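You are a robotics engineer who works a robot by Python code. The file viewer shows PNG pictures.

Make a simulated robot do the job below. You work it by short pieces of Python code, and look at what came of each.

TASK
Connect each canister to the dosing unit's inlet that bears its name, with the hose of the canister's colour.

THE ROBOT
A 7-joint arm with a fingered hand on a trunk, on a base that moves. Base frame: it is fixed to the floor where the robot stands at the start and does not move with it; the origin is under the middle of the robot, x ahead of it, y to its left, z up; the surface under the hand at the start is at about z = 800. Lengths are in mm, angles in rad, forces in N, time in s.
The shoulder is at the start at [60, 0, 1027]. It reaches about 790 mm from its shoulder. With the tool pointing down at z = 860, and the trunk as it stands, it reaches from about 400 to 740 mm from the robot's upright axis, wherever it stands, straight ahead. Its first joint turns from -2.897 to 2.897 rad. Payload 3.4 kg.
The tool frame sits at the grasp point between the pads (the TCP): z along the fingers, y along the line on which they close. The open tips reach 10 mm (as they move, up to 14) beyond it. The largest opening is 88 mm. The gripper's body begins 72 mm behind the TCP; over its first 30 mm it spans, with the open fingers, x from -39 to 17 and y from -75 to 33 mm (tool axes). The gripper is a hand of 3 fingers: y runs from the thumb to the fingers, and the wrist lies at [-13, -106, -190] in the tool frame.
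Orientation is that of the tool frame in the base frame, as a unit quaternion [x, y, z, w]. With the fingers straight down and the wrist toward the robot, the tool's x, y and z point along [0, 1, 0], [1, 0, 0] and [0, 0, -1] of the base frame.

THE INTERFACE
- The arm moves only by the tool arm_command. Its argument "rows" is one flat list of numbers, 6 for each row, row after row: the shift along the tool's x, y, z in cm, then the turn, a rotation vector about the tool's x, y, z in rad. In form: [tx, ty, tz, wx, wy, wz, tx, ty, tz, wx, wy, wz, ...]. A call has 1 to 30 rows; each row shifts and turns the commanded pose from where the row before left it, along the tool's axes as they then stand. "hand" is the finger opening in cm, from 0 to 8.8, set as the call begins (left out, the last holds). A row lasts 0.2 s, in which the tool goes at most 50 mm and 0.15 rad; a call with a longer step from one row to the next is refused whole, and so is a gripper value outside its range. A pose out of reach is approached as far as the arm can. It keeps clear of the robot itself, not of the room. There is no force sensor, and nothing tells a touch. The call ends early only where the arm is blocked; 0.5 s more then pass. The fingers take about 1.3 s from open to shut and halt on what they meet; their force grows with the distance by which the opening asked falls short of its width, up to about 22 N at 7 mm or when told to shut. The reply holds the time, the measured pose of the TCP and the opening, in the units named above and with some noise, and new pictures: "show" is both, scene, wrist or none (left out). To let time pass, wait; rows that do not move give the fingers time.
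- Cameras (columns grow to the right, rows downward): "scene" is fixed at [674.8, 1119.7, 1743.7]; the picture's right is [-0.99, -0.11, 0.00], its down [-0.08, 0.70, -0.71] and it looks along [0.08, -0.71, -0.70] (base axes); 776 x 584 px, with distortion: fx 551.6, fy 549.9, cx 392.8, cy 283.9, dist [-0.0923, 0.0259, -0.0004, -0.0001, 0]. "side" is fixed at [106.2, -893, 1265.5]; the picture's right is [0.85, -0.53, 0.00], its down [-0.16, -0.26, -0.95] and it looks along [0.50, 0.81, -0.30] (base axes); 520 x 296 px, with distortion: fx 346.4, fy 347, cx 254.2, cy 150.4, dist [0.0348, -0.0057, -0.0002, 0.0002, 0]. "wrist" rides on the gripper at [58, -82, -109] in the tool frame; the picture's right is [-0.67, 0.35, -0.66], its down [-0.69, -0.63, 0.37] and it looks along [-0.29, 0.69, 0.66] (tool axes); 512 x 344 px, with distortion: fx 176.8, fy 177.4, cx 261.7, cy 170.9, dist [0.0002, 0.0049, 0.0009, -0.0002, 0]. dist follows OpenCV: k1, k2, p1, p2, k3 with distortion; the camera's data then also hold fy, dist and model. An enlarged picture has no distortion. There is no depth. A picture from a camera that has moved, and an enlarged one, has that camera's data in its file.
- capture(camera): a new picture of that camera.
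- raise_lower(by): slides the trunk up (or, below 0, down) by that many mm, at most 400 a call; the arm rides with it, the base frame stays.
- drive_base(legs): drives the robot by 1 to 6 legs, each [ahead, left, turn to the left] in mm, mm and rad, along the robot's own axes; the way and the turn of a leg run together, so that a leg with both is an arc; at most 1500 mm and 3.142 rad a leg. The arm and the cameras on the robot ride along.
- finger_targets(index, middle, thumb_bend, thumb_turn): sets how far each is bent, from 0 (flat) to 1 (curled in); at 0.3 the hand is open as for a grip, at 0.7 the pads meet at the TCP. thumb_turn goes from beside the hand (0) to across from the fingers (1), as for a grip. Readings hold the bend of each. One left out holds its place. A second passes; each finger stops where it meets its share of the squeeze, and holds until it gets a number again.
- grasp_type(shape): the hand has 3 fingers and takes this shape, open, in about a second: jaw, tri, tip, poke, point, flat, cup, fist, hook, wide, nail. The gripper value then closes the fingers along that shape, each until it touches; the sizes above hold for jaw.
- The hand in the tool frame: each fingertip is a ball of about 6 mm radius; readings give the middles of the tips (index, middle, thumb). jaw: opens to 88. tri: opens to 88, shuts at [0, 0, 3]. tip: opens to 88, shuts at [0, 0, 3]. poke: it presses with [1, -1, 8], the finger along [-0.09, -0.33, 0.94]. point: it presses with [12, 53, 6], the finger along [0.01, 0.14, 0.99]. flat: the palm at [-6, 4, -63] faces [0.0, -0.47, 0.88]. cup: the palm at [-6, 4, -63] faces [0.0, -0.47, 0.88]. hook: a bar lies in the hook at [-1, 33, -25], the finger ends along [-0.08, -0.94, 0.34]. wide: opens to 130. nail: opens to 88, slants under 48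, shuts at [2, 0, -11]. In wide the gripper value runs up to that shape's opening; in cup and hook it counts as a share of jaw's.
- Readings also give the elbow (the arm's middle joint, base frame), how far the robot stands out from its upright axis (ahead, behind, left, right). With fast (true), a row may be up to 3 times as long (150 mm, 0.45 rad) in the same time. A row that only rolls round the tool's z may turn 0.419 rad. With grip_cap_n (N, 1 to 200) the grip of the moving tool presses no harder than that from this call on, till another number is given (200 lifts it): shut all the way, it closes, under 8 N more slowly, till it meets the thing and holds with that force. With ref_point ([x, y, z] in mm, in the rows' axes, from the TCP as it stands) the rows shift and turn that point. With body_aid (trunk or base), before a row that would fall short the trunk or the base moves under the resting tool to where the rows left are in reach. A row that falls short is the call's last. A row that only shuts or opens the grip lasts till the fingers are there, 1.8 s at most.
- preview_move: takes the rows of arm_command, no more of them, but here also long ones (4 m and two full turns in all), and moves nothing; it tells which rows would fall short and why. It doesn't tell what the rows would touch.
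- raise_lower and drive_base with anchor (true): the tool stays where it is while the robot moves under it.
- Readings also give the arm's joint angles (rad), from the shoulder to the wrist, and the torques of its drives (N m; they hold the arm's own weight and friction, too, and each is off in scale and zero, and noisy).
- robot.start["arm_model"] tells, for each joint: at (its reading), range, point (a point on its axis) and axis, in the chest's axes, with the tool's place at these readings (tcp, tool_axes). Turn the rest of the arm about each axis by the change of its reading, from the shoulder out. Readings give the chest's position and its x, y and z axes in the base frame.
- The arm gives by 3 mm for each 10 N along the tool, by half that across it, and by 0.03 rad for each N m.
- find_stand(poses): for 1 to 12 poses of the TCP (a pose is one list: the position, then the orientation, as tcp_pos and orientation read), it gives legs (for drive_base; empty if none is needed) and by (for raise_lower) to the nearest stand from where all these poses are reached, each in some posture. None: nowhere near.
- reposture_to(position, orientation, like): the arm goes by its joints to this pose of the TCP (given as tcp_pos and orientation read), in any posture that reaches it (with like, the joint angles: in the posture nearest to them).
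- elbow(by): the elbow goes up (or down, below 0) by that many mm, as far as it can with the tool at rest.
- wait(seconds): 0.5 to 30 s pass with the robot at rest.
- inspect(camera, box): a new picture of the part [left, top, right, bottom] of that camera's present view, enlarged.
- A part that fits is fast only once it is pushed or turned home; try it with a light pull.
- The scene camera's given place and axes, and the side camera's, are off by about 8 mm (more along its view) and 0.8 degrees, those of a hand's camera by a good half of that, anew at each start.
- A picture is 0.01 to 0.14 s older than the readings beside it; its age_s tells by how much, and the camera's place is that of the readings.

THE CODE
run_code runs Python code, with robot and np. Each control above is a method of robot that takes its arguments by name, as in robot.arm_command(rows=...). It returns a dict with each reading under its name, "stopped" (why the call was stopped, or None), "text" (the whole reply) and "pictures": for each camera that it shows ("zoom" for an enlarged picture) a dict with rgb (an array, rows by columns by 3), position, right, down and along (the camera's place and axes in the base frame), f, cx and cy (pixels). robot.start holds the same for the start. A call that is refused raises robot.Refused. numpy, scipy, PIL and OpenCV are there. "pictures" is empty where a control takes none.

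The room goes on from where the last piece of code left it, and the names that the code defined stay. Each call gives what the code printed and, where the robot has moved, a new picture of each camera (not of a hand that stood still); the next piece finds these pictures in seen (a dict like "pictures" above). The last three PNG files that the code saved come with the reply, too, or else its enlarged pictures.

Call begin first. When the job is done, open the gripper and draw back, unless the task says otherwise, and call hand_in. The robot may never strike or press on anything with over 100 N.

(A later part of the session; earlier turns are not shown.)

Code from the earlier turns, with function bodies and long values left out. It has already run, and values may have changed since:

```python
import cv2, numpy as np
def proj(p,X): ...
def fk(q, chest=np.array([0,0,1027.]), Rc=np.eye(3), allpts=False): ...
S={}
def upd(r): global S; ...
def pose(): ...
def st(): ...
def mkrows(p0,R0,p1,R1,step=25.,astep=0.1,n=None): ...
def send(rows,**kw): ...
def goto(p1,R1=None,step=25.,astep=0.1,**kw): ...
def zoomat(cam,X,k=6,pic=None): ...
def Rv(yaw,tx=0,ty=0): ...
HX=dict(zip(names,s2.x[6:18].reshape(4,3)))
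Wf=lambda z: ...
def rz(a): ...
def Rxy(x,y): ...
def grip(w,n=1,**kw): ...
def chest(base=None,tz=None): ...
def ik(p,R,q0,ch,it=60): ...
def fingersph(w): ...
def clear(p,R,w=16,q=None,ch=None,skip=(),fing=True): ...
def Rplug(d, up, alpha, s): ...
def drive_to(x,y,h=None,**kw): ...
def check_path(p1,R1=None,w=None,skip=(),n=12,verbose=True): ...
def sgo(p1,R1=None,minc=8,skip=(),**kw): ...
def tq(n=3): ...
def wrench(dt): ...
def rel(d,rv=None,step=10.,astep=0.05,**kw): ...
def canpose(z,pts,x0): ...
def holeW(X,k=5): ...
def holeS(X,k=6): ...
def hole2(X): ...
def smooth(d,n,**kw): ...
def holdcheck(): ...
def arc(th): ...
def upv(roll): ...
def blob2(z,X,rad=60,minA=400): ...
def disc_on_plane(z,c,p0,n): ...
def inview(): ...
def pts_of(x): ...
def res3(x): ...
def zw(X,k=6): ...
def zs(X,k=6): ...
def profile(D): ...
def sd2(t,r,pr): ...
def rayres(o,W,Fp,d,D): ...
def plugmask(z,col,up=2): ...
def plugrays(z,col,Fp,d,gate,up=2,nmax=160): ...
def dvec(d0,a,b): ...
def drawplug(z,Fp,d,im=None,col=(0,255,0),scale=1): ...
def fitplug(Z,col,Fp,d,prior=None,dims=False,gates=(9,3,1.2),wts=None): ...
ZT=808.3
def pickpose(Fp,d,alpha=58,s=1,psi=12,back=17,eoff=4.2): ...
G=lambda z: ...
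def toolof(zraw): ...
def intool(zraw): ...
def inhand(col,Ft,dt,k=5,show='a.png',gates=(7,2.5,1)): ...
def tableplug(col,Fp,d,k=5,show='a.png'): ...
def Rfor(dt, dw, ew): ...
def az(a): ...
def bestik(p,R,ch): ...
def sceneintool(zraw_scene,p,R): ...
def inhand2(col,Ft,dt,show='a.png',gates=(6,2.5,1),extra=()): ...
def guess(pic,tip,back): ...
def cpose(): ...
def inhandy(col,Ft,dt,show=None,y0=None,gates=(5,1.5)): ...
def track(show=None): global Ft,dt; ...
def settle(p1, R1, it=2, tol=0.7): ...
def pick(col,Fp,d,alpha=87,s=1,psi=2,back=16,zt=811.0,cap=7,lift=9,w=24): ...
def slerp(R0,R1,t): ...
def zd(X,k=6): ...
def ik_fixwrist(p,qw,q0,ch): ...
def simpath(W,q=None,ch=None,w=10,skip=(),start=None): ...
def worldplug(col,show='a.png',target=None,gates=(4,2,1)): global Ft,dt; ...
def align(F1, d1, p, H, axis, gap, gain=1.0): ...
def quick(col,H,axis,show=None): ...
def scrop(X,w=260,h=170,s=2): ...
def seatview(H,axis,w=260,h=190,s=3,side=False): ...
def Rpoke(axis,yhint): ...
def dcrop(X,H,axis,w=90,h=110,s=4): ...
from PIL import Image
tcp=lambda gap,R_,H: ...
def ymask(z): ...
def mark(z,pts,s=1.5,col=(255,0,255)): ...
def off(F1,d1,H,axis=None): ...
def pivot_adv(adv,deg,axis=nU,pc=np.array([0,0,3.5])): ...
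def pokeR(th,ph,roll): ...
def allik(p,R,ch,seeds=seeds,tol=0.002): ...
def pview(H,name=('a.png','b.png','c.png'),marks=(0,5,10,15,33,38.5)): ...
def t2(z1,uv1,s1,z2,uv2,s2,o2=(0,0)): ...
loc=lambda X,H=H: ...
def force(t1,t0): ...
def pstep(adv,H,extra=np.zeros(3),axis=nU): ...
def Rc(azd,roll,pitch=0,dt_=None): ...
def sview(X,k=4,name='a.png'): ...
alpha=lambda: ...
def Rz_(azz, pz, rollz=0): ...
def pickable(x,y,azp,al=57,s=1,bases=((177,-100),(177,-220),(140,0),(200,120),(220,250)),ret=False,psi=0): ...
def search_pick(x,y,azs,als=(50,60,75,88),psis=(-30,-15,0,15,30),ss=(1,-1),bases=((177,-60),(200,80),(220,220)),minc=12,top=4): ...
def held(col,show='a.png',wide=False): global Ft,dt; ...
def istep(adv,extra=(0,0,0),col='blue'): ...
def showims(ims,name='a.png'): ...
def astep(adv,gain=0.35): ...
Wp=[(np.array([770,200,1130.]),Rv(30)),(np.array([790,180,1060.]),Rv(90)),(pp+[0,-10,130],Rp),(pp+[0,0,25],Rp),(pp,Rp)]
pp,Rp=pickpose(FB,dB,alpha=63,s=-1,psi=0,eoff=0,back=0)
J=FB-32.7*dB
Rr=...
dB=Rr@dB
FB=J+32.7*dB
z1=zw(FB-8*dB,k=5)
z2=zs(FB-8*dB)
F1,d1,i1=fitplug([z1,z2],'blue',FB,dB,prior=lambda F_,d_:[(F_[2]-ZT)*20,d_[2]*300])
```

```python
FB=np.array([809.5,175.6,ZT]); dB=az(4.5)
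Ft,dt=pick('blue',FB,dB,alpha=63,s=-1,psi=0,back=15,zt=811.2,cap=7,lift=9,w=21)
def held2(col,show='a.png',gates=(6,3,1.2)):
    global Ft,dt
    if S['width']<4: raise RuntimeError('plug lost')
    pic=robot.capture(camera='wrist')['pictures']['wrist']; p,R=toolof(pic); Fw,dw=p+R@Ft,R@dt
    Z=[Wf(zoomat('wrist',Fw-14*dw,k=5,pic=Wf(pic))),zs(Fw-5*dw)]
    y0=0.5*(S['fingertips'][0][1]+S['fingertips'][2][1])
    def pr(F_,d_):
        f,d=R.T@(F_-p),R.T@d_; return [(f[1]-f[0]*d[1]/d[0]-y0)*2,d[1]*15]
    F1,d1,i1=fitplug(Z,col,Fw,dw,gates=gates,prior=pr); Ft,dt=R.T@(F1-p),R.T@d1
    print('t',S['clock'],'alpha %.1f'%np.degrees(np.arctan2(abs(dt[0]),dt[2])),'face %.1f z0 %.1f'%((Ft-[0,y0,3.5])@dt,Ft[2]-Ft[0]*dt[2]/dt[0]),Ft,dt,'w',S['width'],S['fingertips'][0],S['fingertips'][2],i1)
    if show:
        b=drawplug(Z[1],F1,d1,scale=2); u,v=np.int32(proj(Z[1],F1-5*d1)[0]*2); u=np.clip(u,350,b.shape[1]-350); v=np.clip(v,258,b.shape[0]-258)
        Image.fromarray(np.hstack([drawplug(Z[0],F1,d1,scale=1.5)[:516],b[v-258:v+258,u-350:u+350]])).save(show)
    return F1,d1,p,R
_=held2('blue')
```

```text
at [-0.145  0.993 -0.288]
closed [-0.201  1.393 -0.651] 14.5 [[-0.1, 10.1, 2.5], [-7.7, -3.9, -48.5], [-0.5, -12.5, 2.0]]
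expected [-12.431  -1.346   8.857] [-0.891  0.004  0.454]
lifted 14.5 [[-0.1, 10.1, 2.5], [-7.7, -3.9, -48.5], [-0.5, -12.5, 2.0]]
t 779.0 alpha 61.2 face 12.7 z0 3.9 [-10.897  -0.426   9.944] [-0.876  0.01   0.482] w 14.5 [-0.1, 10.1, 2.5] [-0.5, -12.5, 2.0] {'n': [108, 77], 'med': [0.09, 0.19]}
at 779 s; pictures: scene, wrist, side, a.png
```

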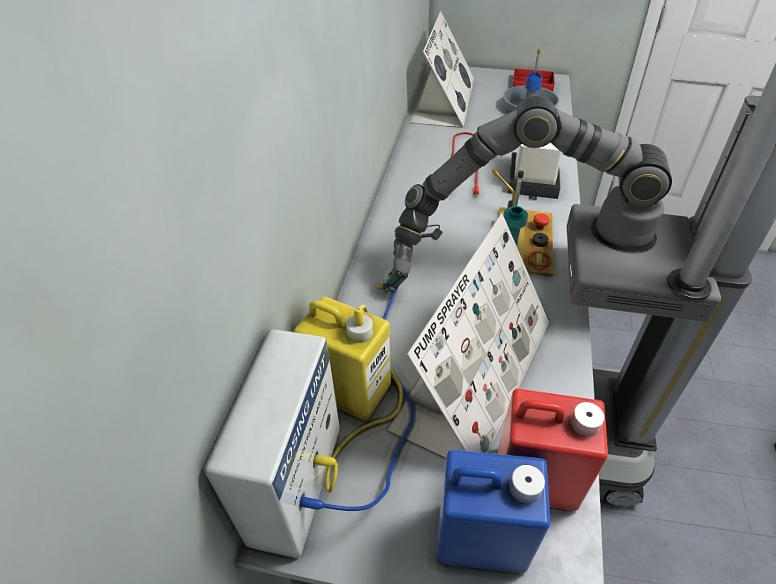

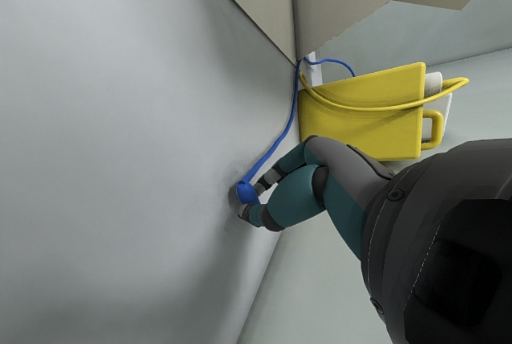

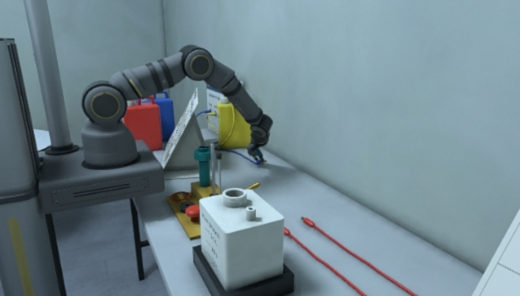

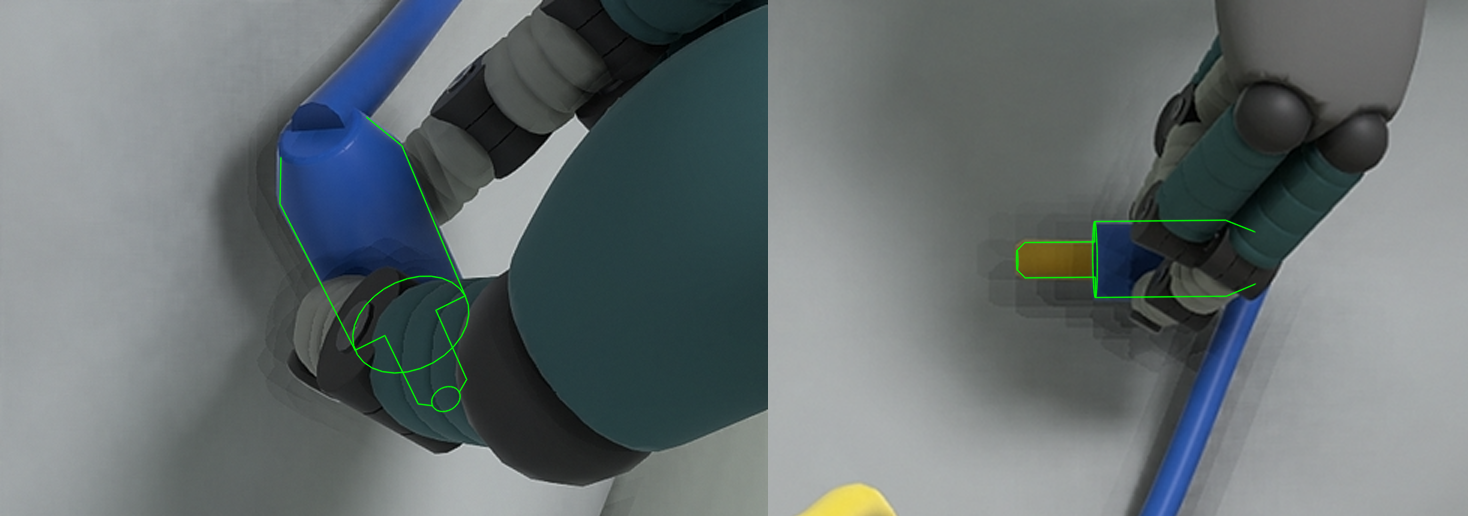

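```python
grip(0,n=3,grip_cap_n=9)
def cappose(Hc,azz,gap,Ft_=None,dt_=None):
    Ft_=Ft if Ft_ is None else Ft_; dt_=dt if dt_ is None else dt_
    R_=Rfor(dt_,[0,0,-1.],-az(azz)); return Hc+[0,0,gap]-R_@(Ft_+15.9*dt_),R_
for b in ((180,420),(180,340),(150,300),(120,400)):
    ch=chest((b[0],b[1],-0.09),1111.)
    for azz in (50,70,90):
        p_,R_=cappose(HX['blue'],azz,-12); q,e=ik(p_,R_,[0.5,0.1,0,2.2,1.5,0.5,-0.5],ch)
        print(b,azz,np.round(q,2),round(e,3),clear(p_,R_,w=12,q=q,ch=ch,skip=('blue_cap',))[:2])
```

```text
(180, 420) 50 [ 0.51 -1.06  1.65  2.34  2.84 -0.13 -0.3 ] 0.001 [(19, 'blue_handle', 'f0'), (28, 'blue', 'f1')]
(180, 420) 70 [ 0.59 -0.98  1.59  2.5   2.84  0.41 -0.58] 0.001 [(16, 'blue_handle', 'f4'), (24, 'red_handle', 'h2')]
(180, 420) 90 [-0.16  0.08  0.65  2.51  2.84  0.6  -1.83] 0.12 [(6, 'blue_handle', 'f4'), (18, 'red_handle', 'h3')]
(180, 340) 50 [ 0.68 -1.06  1.79  2.01  2.84 -0.31 -0.28] 0.001 [(19, 'blue_handle', 'f0'), (28, 'blue', 'f1')]
(180, 340) 70 [ 0.69 -1.02  1.72  2.22  2.84  0.22 -0.5 ] 0.001 [(16, 'blue_handle', 'f4'), (24, 'red_handle', 'h2')]
(180, 340) 90 [-1.74  0.33 -0.78  2.28  2.84  0.55 -1.58] 0.231 [(6, 'blue_handle', 'f4'), (18, 'red_handle', 'h3')]
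(150, 300) 50 [ 0.88 -1.08  1.88  1.79  2.84 -0.36 -0.31] 0.001 [(19, 'blue_handle', 'f0'), (28, 'blue', 'f1')]
(150, 300) 70 [ 0.89 -1.01  1.83  2.    2.84  0.16 -0.53] 0.001 [(16, 'blue_handle', 'f4'), (24, 'red_handle', 'h2')]
(150, 300) 90 [-1.8   0.57 -0.89  2.05  2.84  0.49 -1.22] 0.028 [(6, 'blue_handle', 'f4'), (18, 'red_handle', 'h3')]
(120, 400) 50 [ 0.79 -1.06  1.73  2.16  2.84 -0.05 -0.36] 0.001 [(19, 'blue_handle', 'f0'), (28, 'blue', 'f1')]
(120, 400) 70 [ 0.91 -0.9   1.73  2.29  2.84  0.45 -0.7 ] 0.001 [(16, 'blue_handle', 'f4'), (24, 'red_handle', 'h2')]
(120, 400) 90 [-0.25  0.27  0.5   2.27  2.84  0.52 -1.84] 0.014 [(6, 'blue_handle', 'f4'), (18, 'red_handle', 'h3')]
at 780 s; pictures: scene, wrist, side
```

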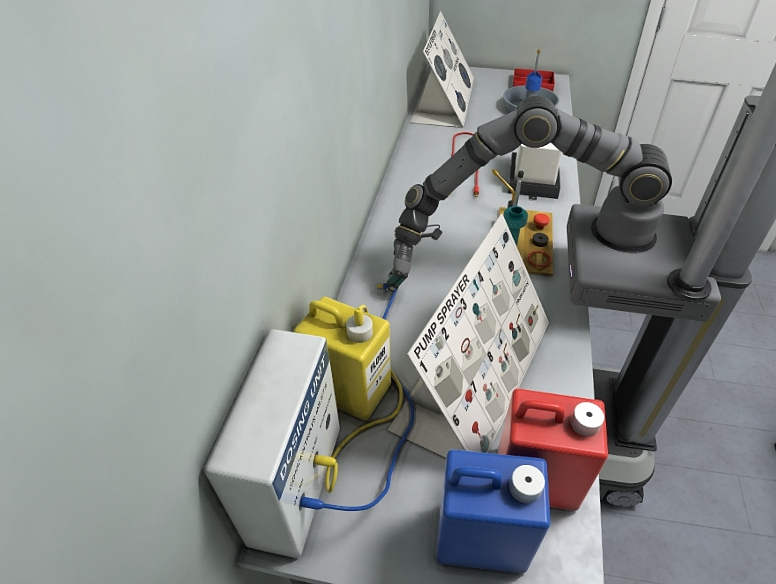

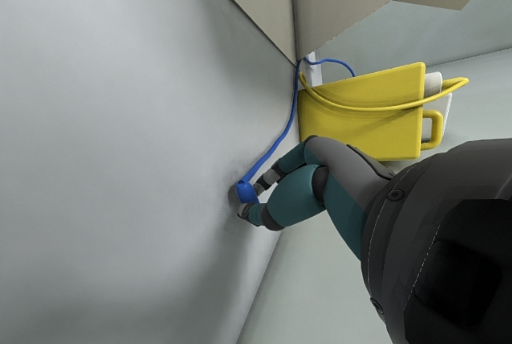

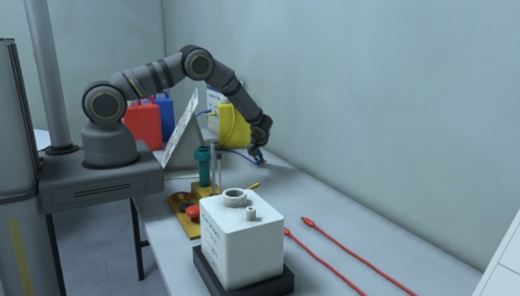

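```python
for b in ((180,420),(180,340),(120,400),(60,450)):
    ch=chest((b[0],b[1],-0.09),1111.)
    for azz in (50,60,70):
        p_,R_=cappose(HX['blue'],azz,-12); q,e=ik(p_,R_,[0.9,0.1,0,2.2,1.2,-0.7,-0.3],ch)
        print(b,azz,np.round(q,2),round(e,3),clear(p_,R_,w=12,q=q,ch=ch,skip=('blue_cap',))[:2])
p,R=pose()
R1=rz(-50)@R; R2=rz(-105)@R
print(np.round(R2,2))
W1=[(np.array([790,200,900.]),R),(np.array([785,260,1020.]),R1),(np.array([775,300,1110.]),Rv(-10))]
q=simpath(W1)
```

```text
(180, 420) 50 [ 0.51 -1.06  1.65  2.34  2.84 -0.13 -0.3 ] 0.001 [(19, 'blue_handle', 'f0'), (28, 'blue', 'f1')]
(180, 420) 60 [ 0.52 -1.05  1.61  2.44  2.84  0.15 -0.41] 0.001 [(18, 'blue_handle', 'f0'), (28, 'blue', 'f1')]
(180, 420) 70 [ 0.59 -1.45  1.53  2.5   2.43  0.63  0.16] 0.001 [(16, 'blue_handle', 'f4'), (24, 'red_handle', 'h2')]
(180, 340) 50 [ 0.68 -1.06  1.79  2.01  2.84 -0.31 -0.28] 0.001 [(19, 'blue_handle', 'f0'), (28, 'blue', 'f1')]
(180, 340) 60 [ 0.66 -1.05  1.74  2.13  2.84 -0.05 -0.37] 0.001 [(18, 'blue_handle', 'f0'), (28, 'blue', 'f1')]
(180, 340) 70 [ 0.69 -1.02  1.72  2.22  2.84  0.22 -0.5 ] 0.001 [(16, 'blue_handle', 'f4'), (24, 'red_handle', 'h2')]
(120, 400) 50 [ 0.8  -1.04  1.74  2.16  2.65 -0.06 -0.17] 0.0 [(19, 'blue_handle', 'f0'), (28, 'blue', 'f1')]
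(120, 400) 60 [ 0.82 -1.07  1.69  2.25  2.69  0.23 -0.3 ] 0.0 [(18, 'blue_handle', 'f0'), (28, 'blue', 'f1')]
(120, 400) 70 [ 0.9  -0.99  1.69  2.29  2.75  0.48 -0.54] 0.0 [(16, 'blue_handle', 'f4'), (24, 'red_handle', 'h2')]
(60, 450) 50 [ 0.99 -1.19  1.66  2.19  2.34  0.25  0.14] 0.001 [(19, 'blue_handle', 'f0'), (28, 'blue', 'f1')]
(60, 450) 60 [ 1.06 -1.16  1.66  2.24  2.59  0.5  -0.23] 0.0 [(18, 'blue_handle', 'f0'), (28, 'blue', 'f1')]
(60, 450) 70 [ 1.19 -0.96  1.72  2.25  2.66  0.68 -0.58] 0.001 [(16, 'blue_handle', 'f4'), (24, 'red_handle', 'h2')]
[[ 0.17  0.98 -0.08]
 [ 0.88 -0.19 -0.45]
 [-0.45  0.   -0.89]]
[790. 200. 900.] [-0.02  0.84  0.11  1.48  1.03  0.72 -2.58] elbow [ 472.   71. 1260.] (16, 'table', 'f0') 0.0
[ 785.  260. 1020.] [-1.    0.57 -0.69  1.65  0.7   0.31 -1.08] elbow [ 372.  196. 1317.] (29, 'sign', 'h7') 0.0
[ 775.  300. 1110.] [-1.29  0.88 -1.31  1.23  0.68  0.97  0.28] elbow [ 360.  262. 1270.] (35, 'sign', 'h7') 0.0
at 780 s; pictures: none, as the robot has not moved
```

```python
for b in ((180,420),(180,340),(120,400),(60,450)):
    ch=chest((b[0],b[1],-0.09),1111.)
    for azz in (50,60,70):
        p_,R_=cappose(HX['blue'],azz,-12); q,e=ik(p_,R_,[-1.0,0.1,0,2.2,1.2,-0.7,-0.3],ch)
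        print(b,azz,np.round(q,2),round(e,3),np.round(fk(q,*ch,allpts=True)[2][3]),clear(p_,R_,w=12,q=q,ch=ch,skip=('blue_cap',))[:2])
```

```text
(180, 420) 50 [-1.15  0.19  0.17  2.34  1.38 -0.98  0.59] 0.0 [ 276.  490. 1360.] [(19, 'blue_handle', 'f0'), (28, 'blue', 'f1')]
(180, 420) 60 [-1.1   0.12  0.12  2.44  1.11 -0.83  0.68] 0.0 [ 272.  471. 1366.] [(18, 'blue_handle', 'f0'), (28, 'blue', 'f1')]
(180, 420) 70 [-1.03  0.07  0.07  2.5   0.75 -0.7   0.84] 0.0 [ 269.  458. 1369.] [(16, 'blue_handle', 'f4'), (24, 'red_handle', 'h2')]
(180, 340) 50 [-1.21  0.42  0.2   2.01  1.48 -1.05  0.46] 0.001 [ 294.  460. 1336.] [(19, 'blue_handle', 'f0'), (28, 'blue', 'f1')]
(180, 340) 60 [-1.16  0.34  0.17  2.13  1.27 -0.89  0.53] 0.0 [ 292.  441. 1346.] [(18, 'blue_handle', 'f0'), (28, 'blue', 'f1')]
(180, 340) 70 [-1.1   0.28  0.14  2.22  0.99 -0.73  0.65] 0.0 [ 292.  425. 1352.] [(16, 'blue_handle', 'f4'), (24, 'red_handle', 'h2')]
(120, 400) 50 [-1.07  0.32  0.1   2.16  1.29 -0.88  0.54] 0.0 [ 241.  490. 1348.] [(19, 'blue_handle', 'f0'), (28, 'blue', 'f1')]
(120, 400) 60 [-1.01  0.26  0.07  2.25  1.   -0.73  0.67] 0.0 [ 239.  475. 1354.] [(18, 'blue_handle', 'f0'), (28, 'blue', 'f1')]
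(120, 400) 70 [-0.92  0.22  0.05  2.29  0.62 -0.61  0.87] 0.001 [ 241.  462. 1358.] [(16, 'blue_handle', 'f4'), (24, 'red_handle', 'h2')]
(60, 450) 50 [-0.93  0.3   0.    2.19  1.05 -0.72  0.64] 0.0 [ 194.  525. 1350.] [(19, 'blue_handle', 'f0'), (28, 'blue', 'f1')]
(60, 450) 60 [-0.84  0.26 -0.02  2.24  0.67 -0.6   0.84] 0.0 [ 194.  512. 1354.] [(18, 'blue_handle', 'f0'), (28, 'blue', 'f1')]
(60, 450) 70 [-0.69  0.25  0.02  2.25  0.2  -0.54  1.12] 0.0 [ 201.  500. 1355.] [(16, 'blue_handle', 'f4'), (24, 'red_handle', 'h2')]
at 780 s; pictures: none, as the robot has not moved
```

```python
Rcar=Rz_(80,-55,0)
W1=[(np.array([792,205,900.]),R),(np.array([795,240,1060.]),R1),(np.array([775,270,1110.]),Rcar)]
q=simpath(W1)
for by in (150,220,280,340):
    chb=chest((185,by,-0.088),1111.); print(by,clear(np.array([764,270+by-84,1110.]),Rcar,w=12,q=q,ch=chb))
ch=chest((182,340,-0.09),1111.); pcap,Rcap=cappose(HX['blue'],60,45)
W2=[(np.array([760,640,1120.]),Rcar),(np.array([680,720,1130.]),slerp(Rcar,Rcap,0.5)),(pcap+[0,0,20],Rcap),(pcap-[0,0,45],Rcap)]
q2=simpath(W2,q=q,ch=ch,start=(np.array([762,526,1110.]),Rcar))
```

```text
[792. 205. 900.] [-0.03  0.85  0.11  1.47  1.03  0.71 -2.57] elbow [ 473.   73. 1259.] (16, 'table', 'f0') 0.0
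[ 795.  240. 1060.] [-0.92  0.5  -0.66  1.59  0.55  0.4  -0.99] elbow [ 371.  176. 1327.] (56, 'sign', 'h7') 0.0
[ 775.  270. 1110.] [-0.92  0.36 -0.73  1.7   1.01  0.49 -0.13] elbow [ 351.  151. 1346.] (78, 'sign', 'h7') 0.001
150 [(120, 'sign', 'f5'), (123, 'wall', 'h0'), (141, 'yplug', 'f0')]
220 [(80, 'yplug', 'f0'), (97, 'sign', 'f2'), (99, 'yellow_cap', 'f0')]
280 [(46, 'yplug', 'f1'), (73, 'yellow_cap', 'f1'), (78, 'sign', 'f2')]
340 [(45, 'yplug', 'f4'), (60, 'sign', 'f2'), (75, 'yellow_cap', 'f1')]
[ 760.  640. 1120.] [-1.18  0.55 -0.84  1.47  0.84  0.5   0.32] elbow [ 337.  461. 1321.] (49, 'yplug', 'f4') 0.001
[ 680.  720. 1130.] [-1.81  0.58 -1.2   1.74  0.78  0.22  0.84] elbow [ 252.  490. 1323.] (84, 'sign', 'f1') 0.001
[ 531.  750. 1121.] [-2.56  1.14 -1.69  2.08  0.96  0.3   1.46] elbow [  79.  507. 1223.] (69, 'blue_handle', 'f1') 0.0
[ 531.  750. 1056.] [-2.52  1.16 -1.49  2.13  1.04  0.13  1.48] elbow [  83.  517. 1213.] (15, 'blue_cap', 'f1') 0.0
at 780 s; pictures: none, as the robot has not moved
```

```python
sgo(np.array([792,205,900.]),R,step=10); _=held2('blue',show=None)
sgo(np.array([795,240,1060.]),R1,step=12,astep=0.06); _=held2('blue',show=None); st()
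upd(robot.elbow(by=30)); st(); _=held2('blue')
```

```text
path clearance (18, 'table', 'f0', np.float64(0.08)) ik 0.0003 [-0.03  0.85  0.11  1.47  1.03  0.71 -2.57]
t 782.0 alpha 62.9 face 13.4 z0 4.3 [-11.564  -1.075  10.256] [-0.89  -0.039  0.455] w 12.2 [1.2, 11.2, 3.2] [1.0, -11.9, 2.0] {'n': [98, 82], 'med': [0.14, 0.12]}
path clearance (56, 'sign', 'h7', np.float64(0.75)) ik 0.0002 [-0.91  0.5  -0.65  1.59  0.53  0.4  -0.99]
t 785.6 alpha 63.2 face 13.7 z0 4.9 [-11.608  -0.43   10.807] [-0.893 -0.016  0.451] w 12.1 [1.2, 11.2, 3.2] [1.0, -11.9, 2.0] {'n': [99, 43], 'med': [0.08, 0.27]}
t 785.6 p [ 794.7  239.2 1062.4] x [-0.623  0.634 -0.458] y [ 0.714  0.7   -0.002] z [ 0.32  -0.328 -0.889] w 12.1 
  q [-0.909, 0.499, -0.646, 1.578, 0.527, 0.405, -0.986] base [195.9, 83.8, -0.083] trunk [-585.0, 5.0] elbow [368.9, 173.2, 1328.8]
t 786.6 p [ 794.6  239.4 1062.2] x [-0.625  0.636 -0.453] y [0.713 0.701 0.002] z [ 0.319 -0.321 -0.892] w 12.1 
  q [-0.75, 0.456, -0.435, 1.58, 0.3, 0.374, -0.824] base [195.9, 83.8, -0.083] trunk [-585.0, 5.0] elbow [374.5, 155.0, 1334.6]
t 786.6 alpha 65.3 face 14.4 z0 5.6 [-12.356  -0.398  11.255] [-0.907 -0.054  0.417] w 12.1 [1.2, 11.2, 3.2] [1.0, -11.9, 2.0] {'n': [99, 42], 'med': [0.09, 0.29]}
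at 787 s; pictures: scene, wrist, side, a.png
```

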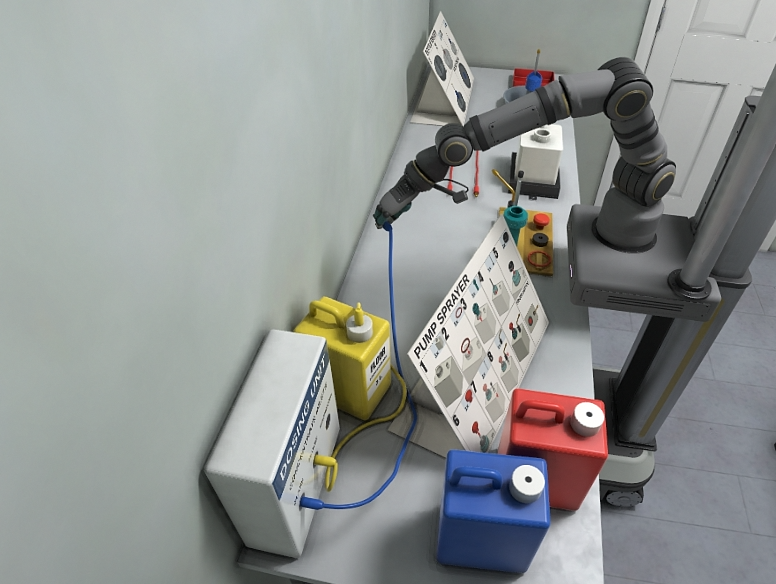

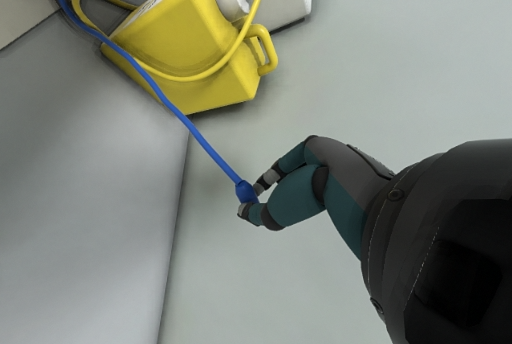

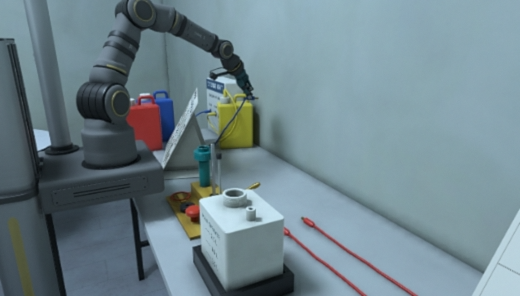

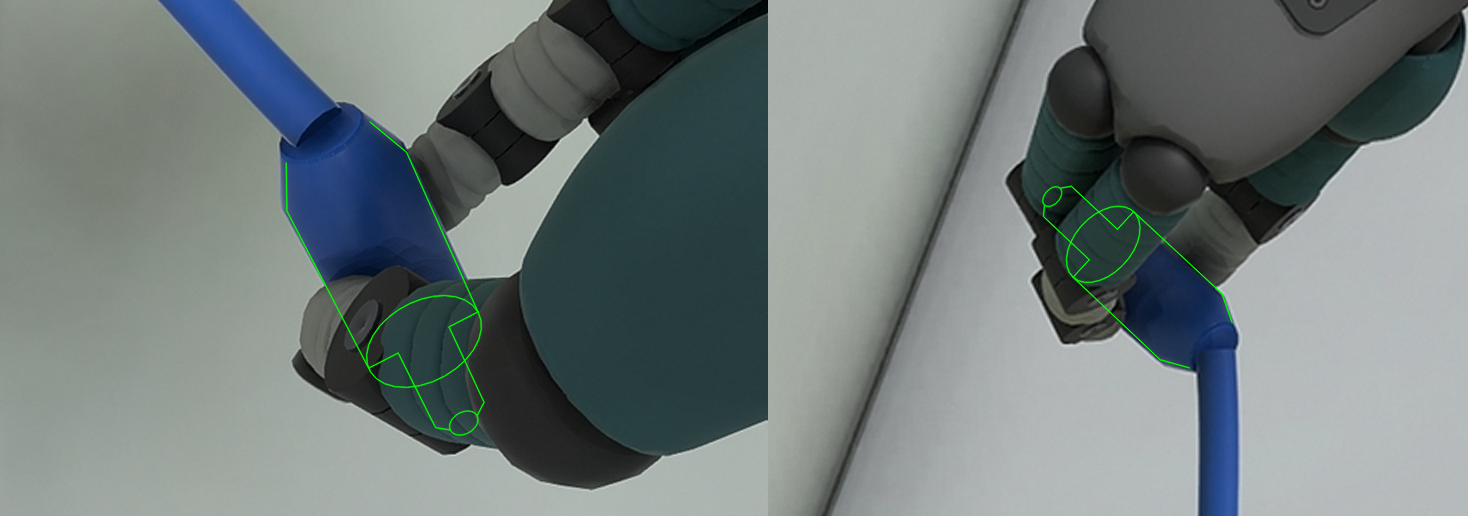

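```python
Ft,dt=np.array([-11.3,-0.6,10.0]),np.array([-0.885,0,0.466]); dt/=np.linalg.norm(dt)
def jointpath(qa,qb,pa,pb,n=12,ch=None):
    ch=ch or chest(); W=[]; q=np.array(qa,float)
    for t in np.linspace(0,1,n+1)[1:]:
        qq=np.array(qa)+(np.array(qb)-np.array(qa))*t; p_=pa+(pb-pa)*t
        q,R_=ik_fixwrist(p_,qq[4:],qq,ch); W.append((p_,R_,q))
    return W
qa=np.array(S['joint angles']); pa,Ra=pose()
for Rt in (Rz_(50,-45,0),Rz_(55,-35,0),Rz_(60,-30,0),Rz_(45,-30,0)):
    pb=np.array([740,330,1130.]); qb,e=ik(pb,Rt,[-0.6,0.3,-0.2,1.9,1.0,-0.5,0.0],chest()); print(np.round(qb,2),round(e,3),clear(pb,Rt,w=12,q=qb)[0])
```

```text
[-0.75  0.18 -0.08  1.85  2.02 -0.47 -0.71] 0.0 (111, 'sign', 'f5')
[-0.7   0.14 -0.09  1.99  1.34 -0.27 -0.  ] 0.0 (96, 'sign', 'h3')
[-0.56  0.14 -0.01  2.04  0.55 -0.23  0.75] 0.0 (89, 'sign', 'h3')
[-0.76  0.17 -0.06  2.    1.33 -0.5   0.19] 0.0 (82, 'sign', 'h3')
at 787 s; pictures: none, as the robot has not moved
```

```python
Rt=Rz_(50,-31,0); pb=np.array([750,320,1125.]); qb,e=ik(pb,Rt,[-0.6,0.3,-0.2,1.9,1.0,-0.5,0.0],chest()); print(np.round(qb,2))
qm=qb.copy(); qm[5]=0.35; qm[:4]=0.5*(qa[:4]+qb[:4]); pm=np.array([775,290,1110.])
WA=jointpath(qa,qm,pa,pm,n=16); WB=jointpath(WA[-1][2],qb,pm,pb,n=16)
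q=qa.copy()
for i,(p_,R_,qj) in enumerate(WA+WB):
    q,e=ik(p_,R_,q,chest())
    if i%4==3: print(np.round(qj,2),np.round(q,2),clear(p_,R_,w=12,q=q)[0],'pin',np.round(R_@dt,2))
```

```text
[-0.68  0.18 -0.07  2.01  1.14 -0.37  0.28]
[-0.68  0.41 -0.39  1.61  0.51  0.37 -0.55] [-0.7   0.41 -0.42  1.61  0.54  0.37 -0.57] (92, 'wall', 'f7') pin [ 0.44 -0.81 -0.39]
[-0.62  0.37 -0.34  1.66  0.72  0.36 -0.27] [-0.67  0.37 -0.41  1.66  0.77  0.37 -0.31] (95, 'wall', 'f7') pin [ 0.14 -0.67 -0.73]
[-0.57  0.33 -0.3   1.73  0.93  0.36  0.  ] [-0.65  0.34 -0.4   1.73  0.99  0.38 -0.03] (105, 'wall', 'h0') pin [-0.14 -0.33 -0.93]
[-0.54  0.29 -0.25  1.8   1.14  0.35  0.28] [-0.65  0.3  -0.38  1.8   1.2   0.38  0.25] (118, 'wall', 'f6') pin [-0.34  0.1  -0.93]
[-0.57  0.24 -0.21  1.87  1.14  0.17  0.28] [-0.7   0.25 -0.36  1.87  1.22  0.2   0.23] (117, 'sign', 'h3') pin [-0.27  0.08 -0.96]
[-0.61  0.2  -0.16  1.93  1.14 -0.01  0.28] [-0.62  0.2  -0.18  1.93  1.31 -0.01  0.12] (105, 'sign', 'h3') pin [-0.2   0.04 -0.98]
[-0.64  0.18 -0.12  1.98  1.14 -0.19  0.28] [-0.56  0.18 -0.02  1.98  1.16 -0.2   0.25] (95, 'sign', 'h3') pin [-0.12  0.   -0.99]
[-0.68  0.18 -0.07  2.01  1.14 -0.37  0.28] [-0.61  0.17  0.01  2.01  1.14 -0.38  0.27] (85, 'sign', 'h3') pin [-0.04 -0.04 -1.  ]
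at 787 s; pictures: none, as the robot has not moved
```

```python
def runpath(W,sub=1):
    p0,R0=pose(); rows=[]
    for w in W:
        rows+=mkrows(p0,R0,np.array(w[0],float),w[1],step=25,astep=0.1); p0,R0=np.array(w[0],float),w[1]
    return send(rows)
r=runpath(WA); st()
WB=jointpath(np.array(S['joint angles']),np.r_[qb[:4],S['joint angles'][4],qb[5],S['joint angles'][6]],pose()[0],pb,n=16)
r=runpath(WB); st(); _=held2('blue'); sview(np.array([770,500,950.]),k=1.8,name='b.png')
```

```text
t 793.9 p [ 773.4  291.2 1107.3] x [0.502 0.337 0.797] y [ 0.836 -0.424 -0.348] z [ 0.221  0.841 -0.494] w 11.3 
  q [-0.611, 0.304, -0.335, 1.794, 1.185, 0.361, 0.253] base [195.9, 83.8, -0.083] trunk [-585.0, 5.0] elbow [356.3, 123.3, 1350.5]
t 797.7 p [ 751.7  320.  1126.7] x [0.351 0.381 0.855] y [ 0.754 -0.657 -0.017] z [ 0.556  0.65  -0.518] w 12.4 
  q [-0.934, 0.19, -0.342, 1.986, 1.234, -0.326, 0.244] base [195.9, 83.8, -0.083] trunk [-585.0, 5.0] elbow [316.2, 134.1, 1359.3]
t 797.7 alpha 69.4 face 12.8 z0 5.9 [-11.188  -0.013  10.079] [-0.935 -0.031  0.352] w 12.4 [0.2, 10.9, 3.0] [0.3, -12.3, 2.3] {'n': [92, 96], 'med': [0.26, 0.19]}
at 798 s; pictures: scene, wrist, side, a.png, b.png
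```

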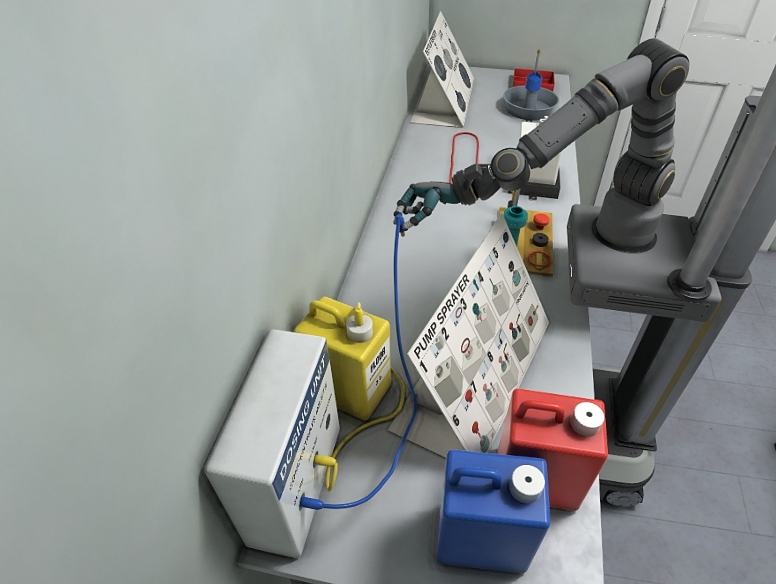

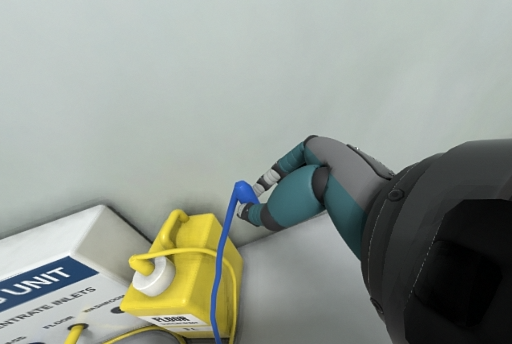

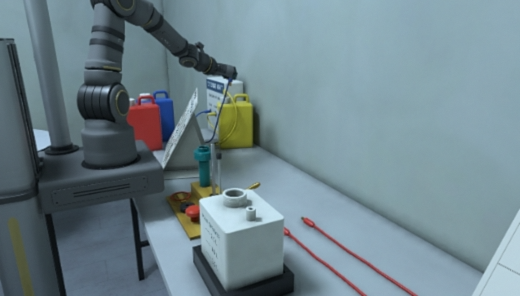

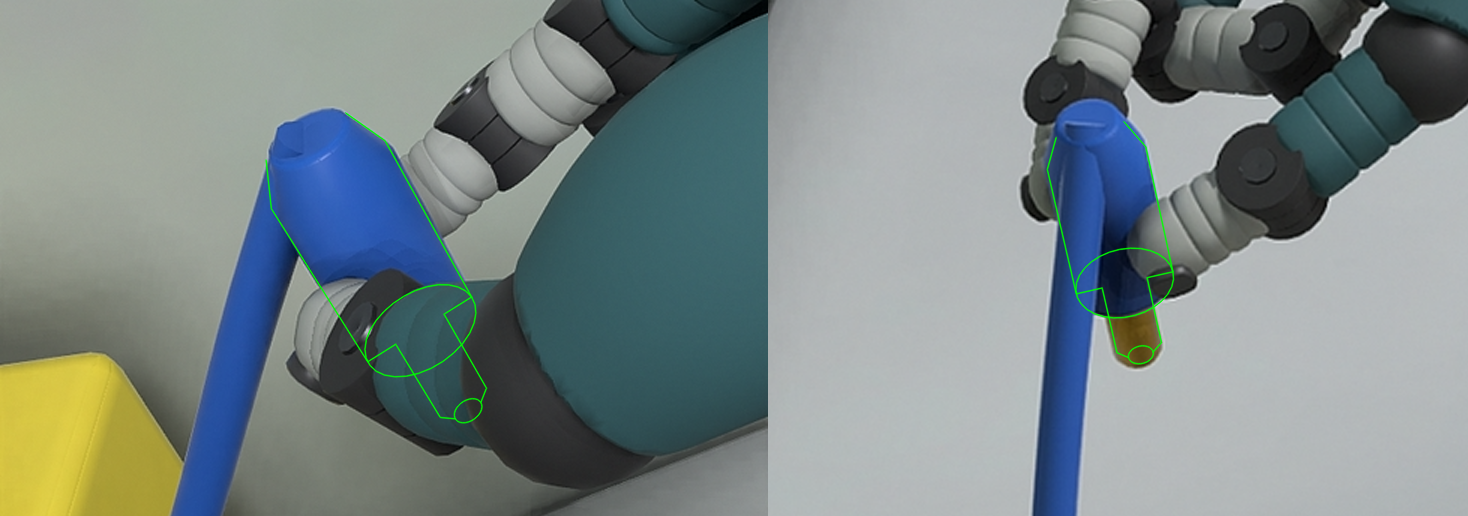

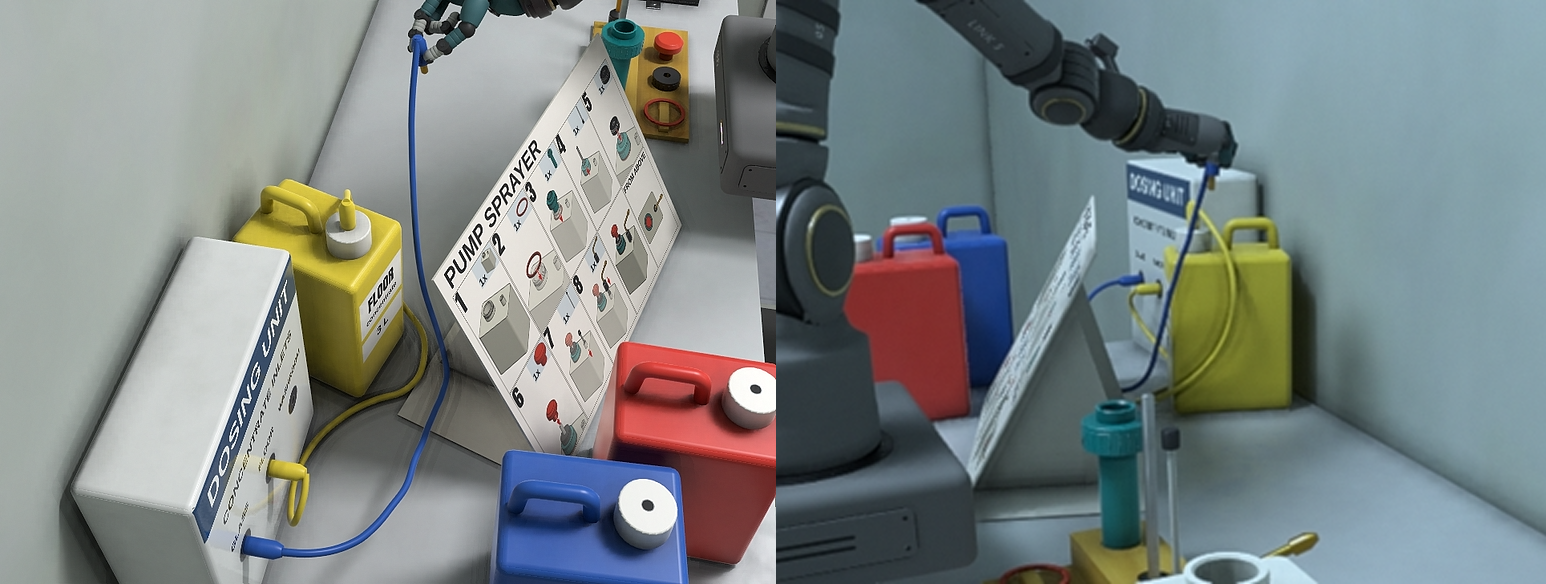

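```python
p,R=pose(); sgo(np.array([778,325,1135.]),R,step=10); q=np.array(S['joint angles'])
for by in (200,260,300,340): print(by,clear(pose()[0]+[-12,by-84,0],R,w=12,q=q,ch=chest((184,by,-0.085),1111.)))
drive_to(182,340,-0.088); _=held2('blue',show=None); st()
pcap,Rcap=cappose(HX['blue'],60,45)
W2=[(np.array([750,690,1140.]),R),(np.array([660,740,1140.]),slerp(R,Rcap,0.5)),(pcap+[0,0,20],Rcap),(pcap-[0,0,45],Rcap)]
q2=simpath(W2); sview(np.array([700,600,950.]),k=1.8,name='b.png')
```

```text
path clearance (89, 'sign', 'h3', np.float64(0.08)) ik 0.0002 [-0.92  0.27 -0.36  1.86  1.36 -0.27  0.12]
200 [(76, 'yplug', 'f1'), (89, 'sign', 'h3'), (103, 'yellow_cap', 'f1')]
260 [(64, 'yplug', 'f1'), (87, 'sign', 'h2'), (96, 'yellow_cap', 'f1')]
300 [(68, 'yplug', 'f4'), (80, 'sign', 'f2'), (91, 'unit', 'f1')]
340 [(77, 'sign', 'f1'), (82, 'yplug', 'f7'), (85, 'unit', 'f4')]
base [179.7, 335.4, -0.094] tcp [765.7, 575.9, 1134.7]
t 801.1 alpha 70.0 face 14.1 z0 5.3 [-12.682   0.133   9.885] [-0.94   0.027  0.341] w 11.6 [0.2, 10.9, 3.0] [1.0, -12.6, 2.0] {'n': [93, 62], 'med': [0.2, 0.46]}
t 801.1 p [ 765.7  575.9 1134.7] x [0.346 0.379 0.858] y [ 0.752 -0.66  -0.012] z [ 0.562  0.649 -0.513] w 11.6 
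  q [-0.986, 0.278, -0.442, 1.866, 1.323, -0.258, 0.175] base [179.7, 335.4, -0.094] trunk [-586.0, 4.0] elbow [316.8, 401.2, 1355.8]
[ 750.  690. 1140.] [-1.07  0.46 -0.29  1.58  1.82 -0.47 -0.22] elbow [ 330.  447. 1331.] (75, 'sign', 'f1') 0.001
[ 660.  740. 1140.] [-1.3   0.34 -0.29  1.79  1.52 -0.58  0.19] elbow [ 293.  439. 1346.] (90, 'blue_handle', 'f1') 0.0
[ 530.  749. 1122.] [-1.5   0.17 -0.18  2.14  1.32 -0.84  0.55] elbow [ 260.  408. 1363.] (71, 'blue_handle', 'f1') 0.0
[ 530.  749. 1057.] [-1.5   0.35 -0.18  2.17  1.17 -0.89  0.81] elbow [ 267.  451. 1345.] (16, 'blue_cap', 'f1') 0.0
at 801 s; pictures: scene, wrist, side, b.png
```

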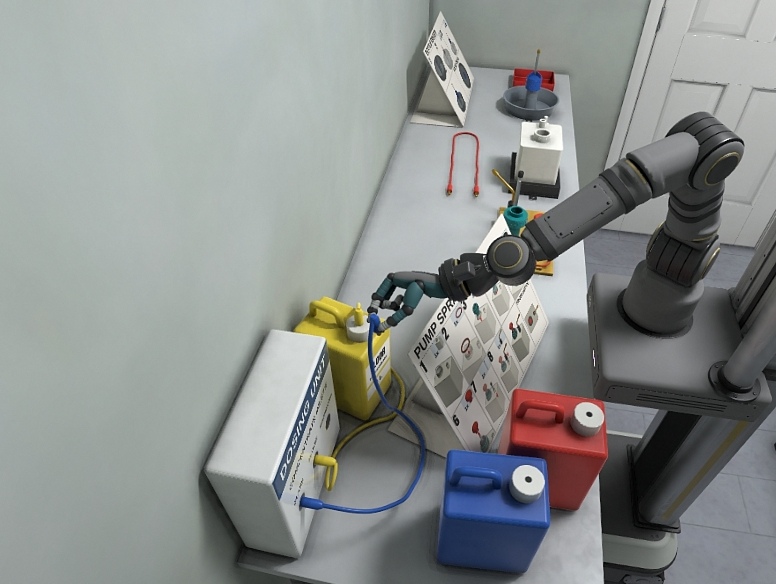

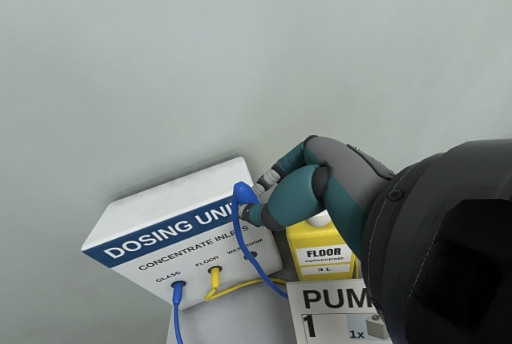

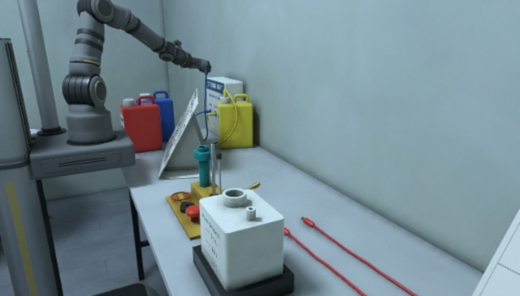

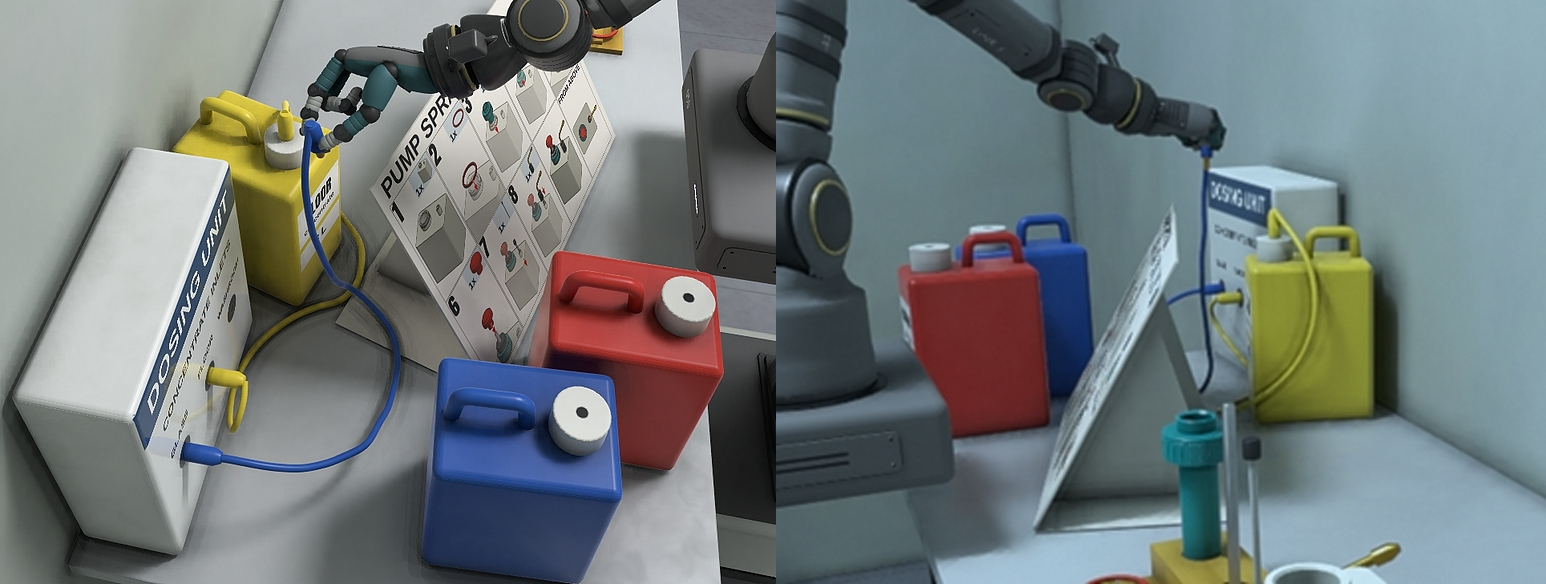

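```python
W2=[(np.array([750,700,1150.]),R),(np.array([660,775,1160.]),slerp(R,Rcap,0.5)),(pcap+[10,15,50],Rcap),(pcap,Rcap)]
for p_,R_ in W2: sgo(p_,R_,step=12,astep=0.06)
Hc=HX['blue']; upd(robot.wait(seconds=1))
F1,d1,p,R=held2('blue'); off(F1,d1,Hc,axis=1); st(); sview(np.array([620,720,1000.]),k=2.5,name='b.png')
```

```text
path clearance (76, 'sign', 'f1', np.float64(0.08)) ik 0.0 [-1.07  0.47 -0.27  1.52  1.89 -0.5  -0.29]
path clearance (109, 'blue_handle', 'f1', np.float64(1.0)) ik 0.0003 [-1.27  0.41 -0.22  1.62  1.69 -0.63  0.  ]
path clearance (99, 'blue_handle', 'f1', np.float64(0.83)) ik 0.0005 [-1.52  0.17 -0.21  2.04  1.41 -0.8   0.4 ]
path clearance (54, 'blue_handle', 'f1', np.float64(1.0)) ik 0.0001 [-1.5   0.22 -0.17  2.15  1.27 -0.86  0.63]
t 812.5 alpha 77.9 face 13.7 z0 5.1 [-13.019   0.297   7.847] [-0.976 -0.057  0.21 ] w 13.3 [-0.7, 12.5, 4.1] [0.6, -10.5, 1.9] {'n': [115, 53], 'med': [0.09, 0.1]}
tip: depth -45.2 dx -4.6 dy -2.9 | dir -0.144 -0.076
t 812.5 p [ 528.9  749.6 1101.6] x [0.196 0.282 0.939] y [ 0.862 -0.506 -0.028] z [ 0.467  0.815 -0.342] w 13.3 
  q [-1.482, 0.225, -0.161, 2.154, 1.264, -0.852, 0.634] base [179.7, 335.3, -0.094] trunk [-586.0, 4.0] elbow [262.3, 420.3, 1357.2]
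at 813 s; pictures: scene, wrist, side, a.png, b.png
```

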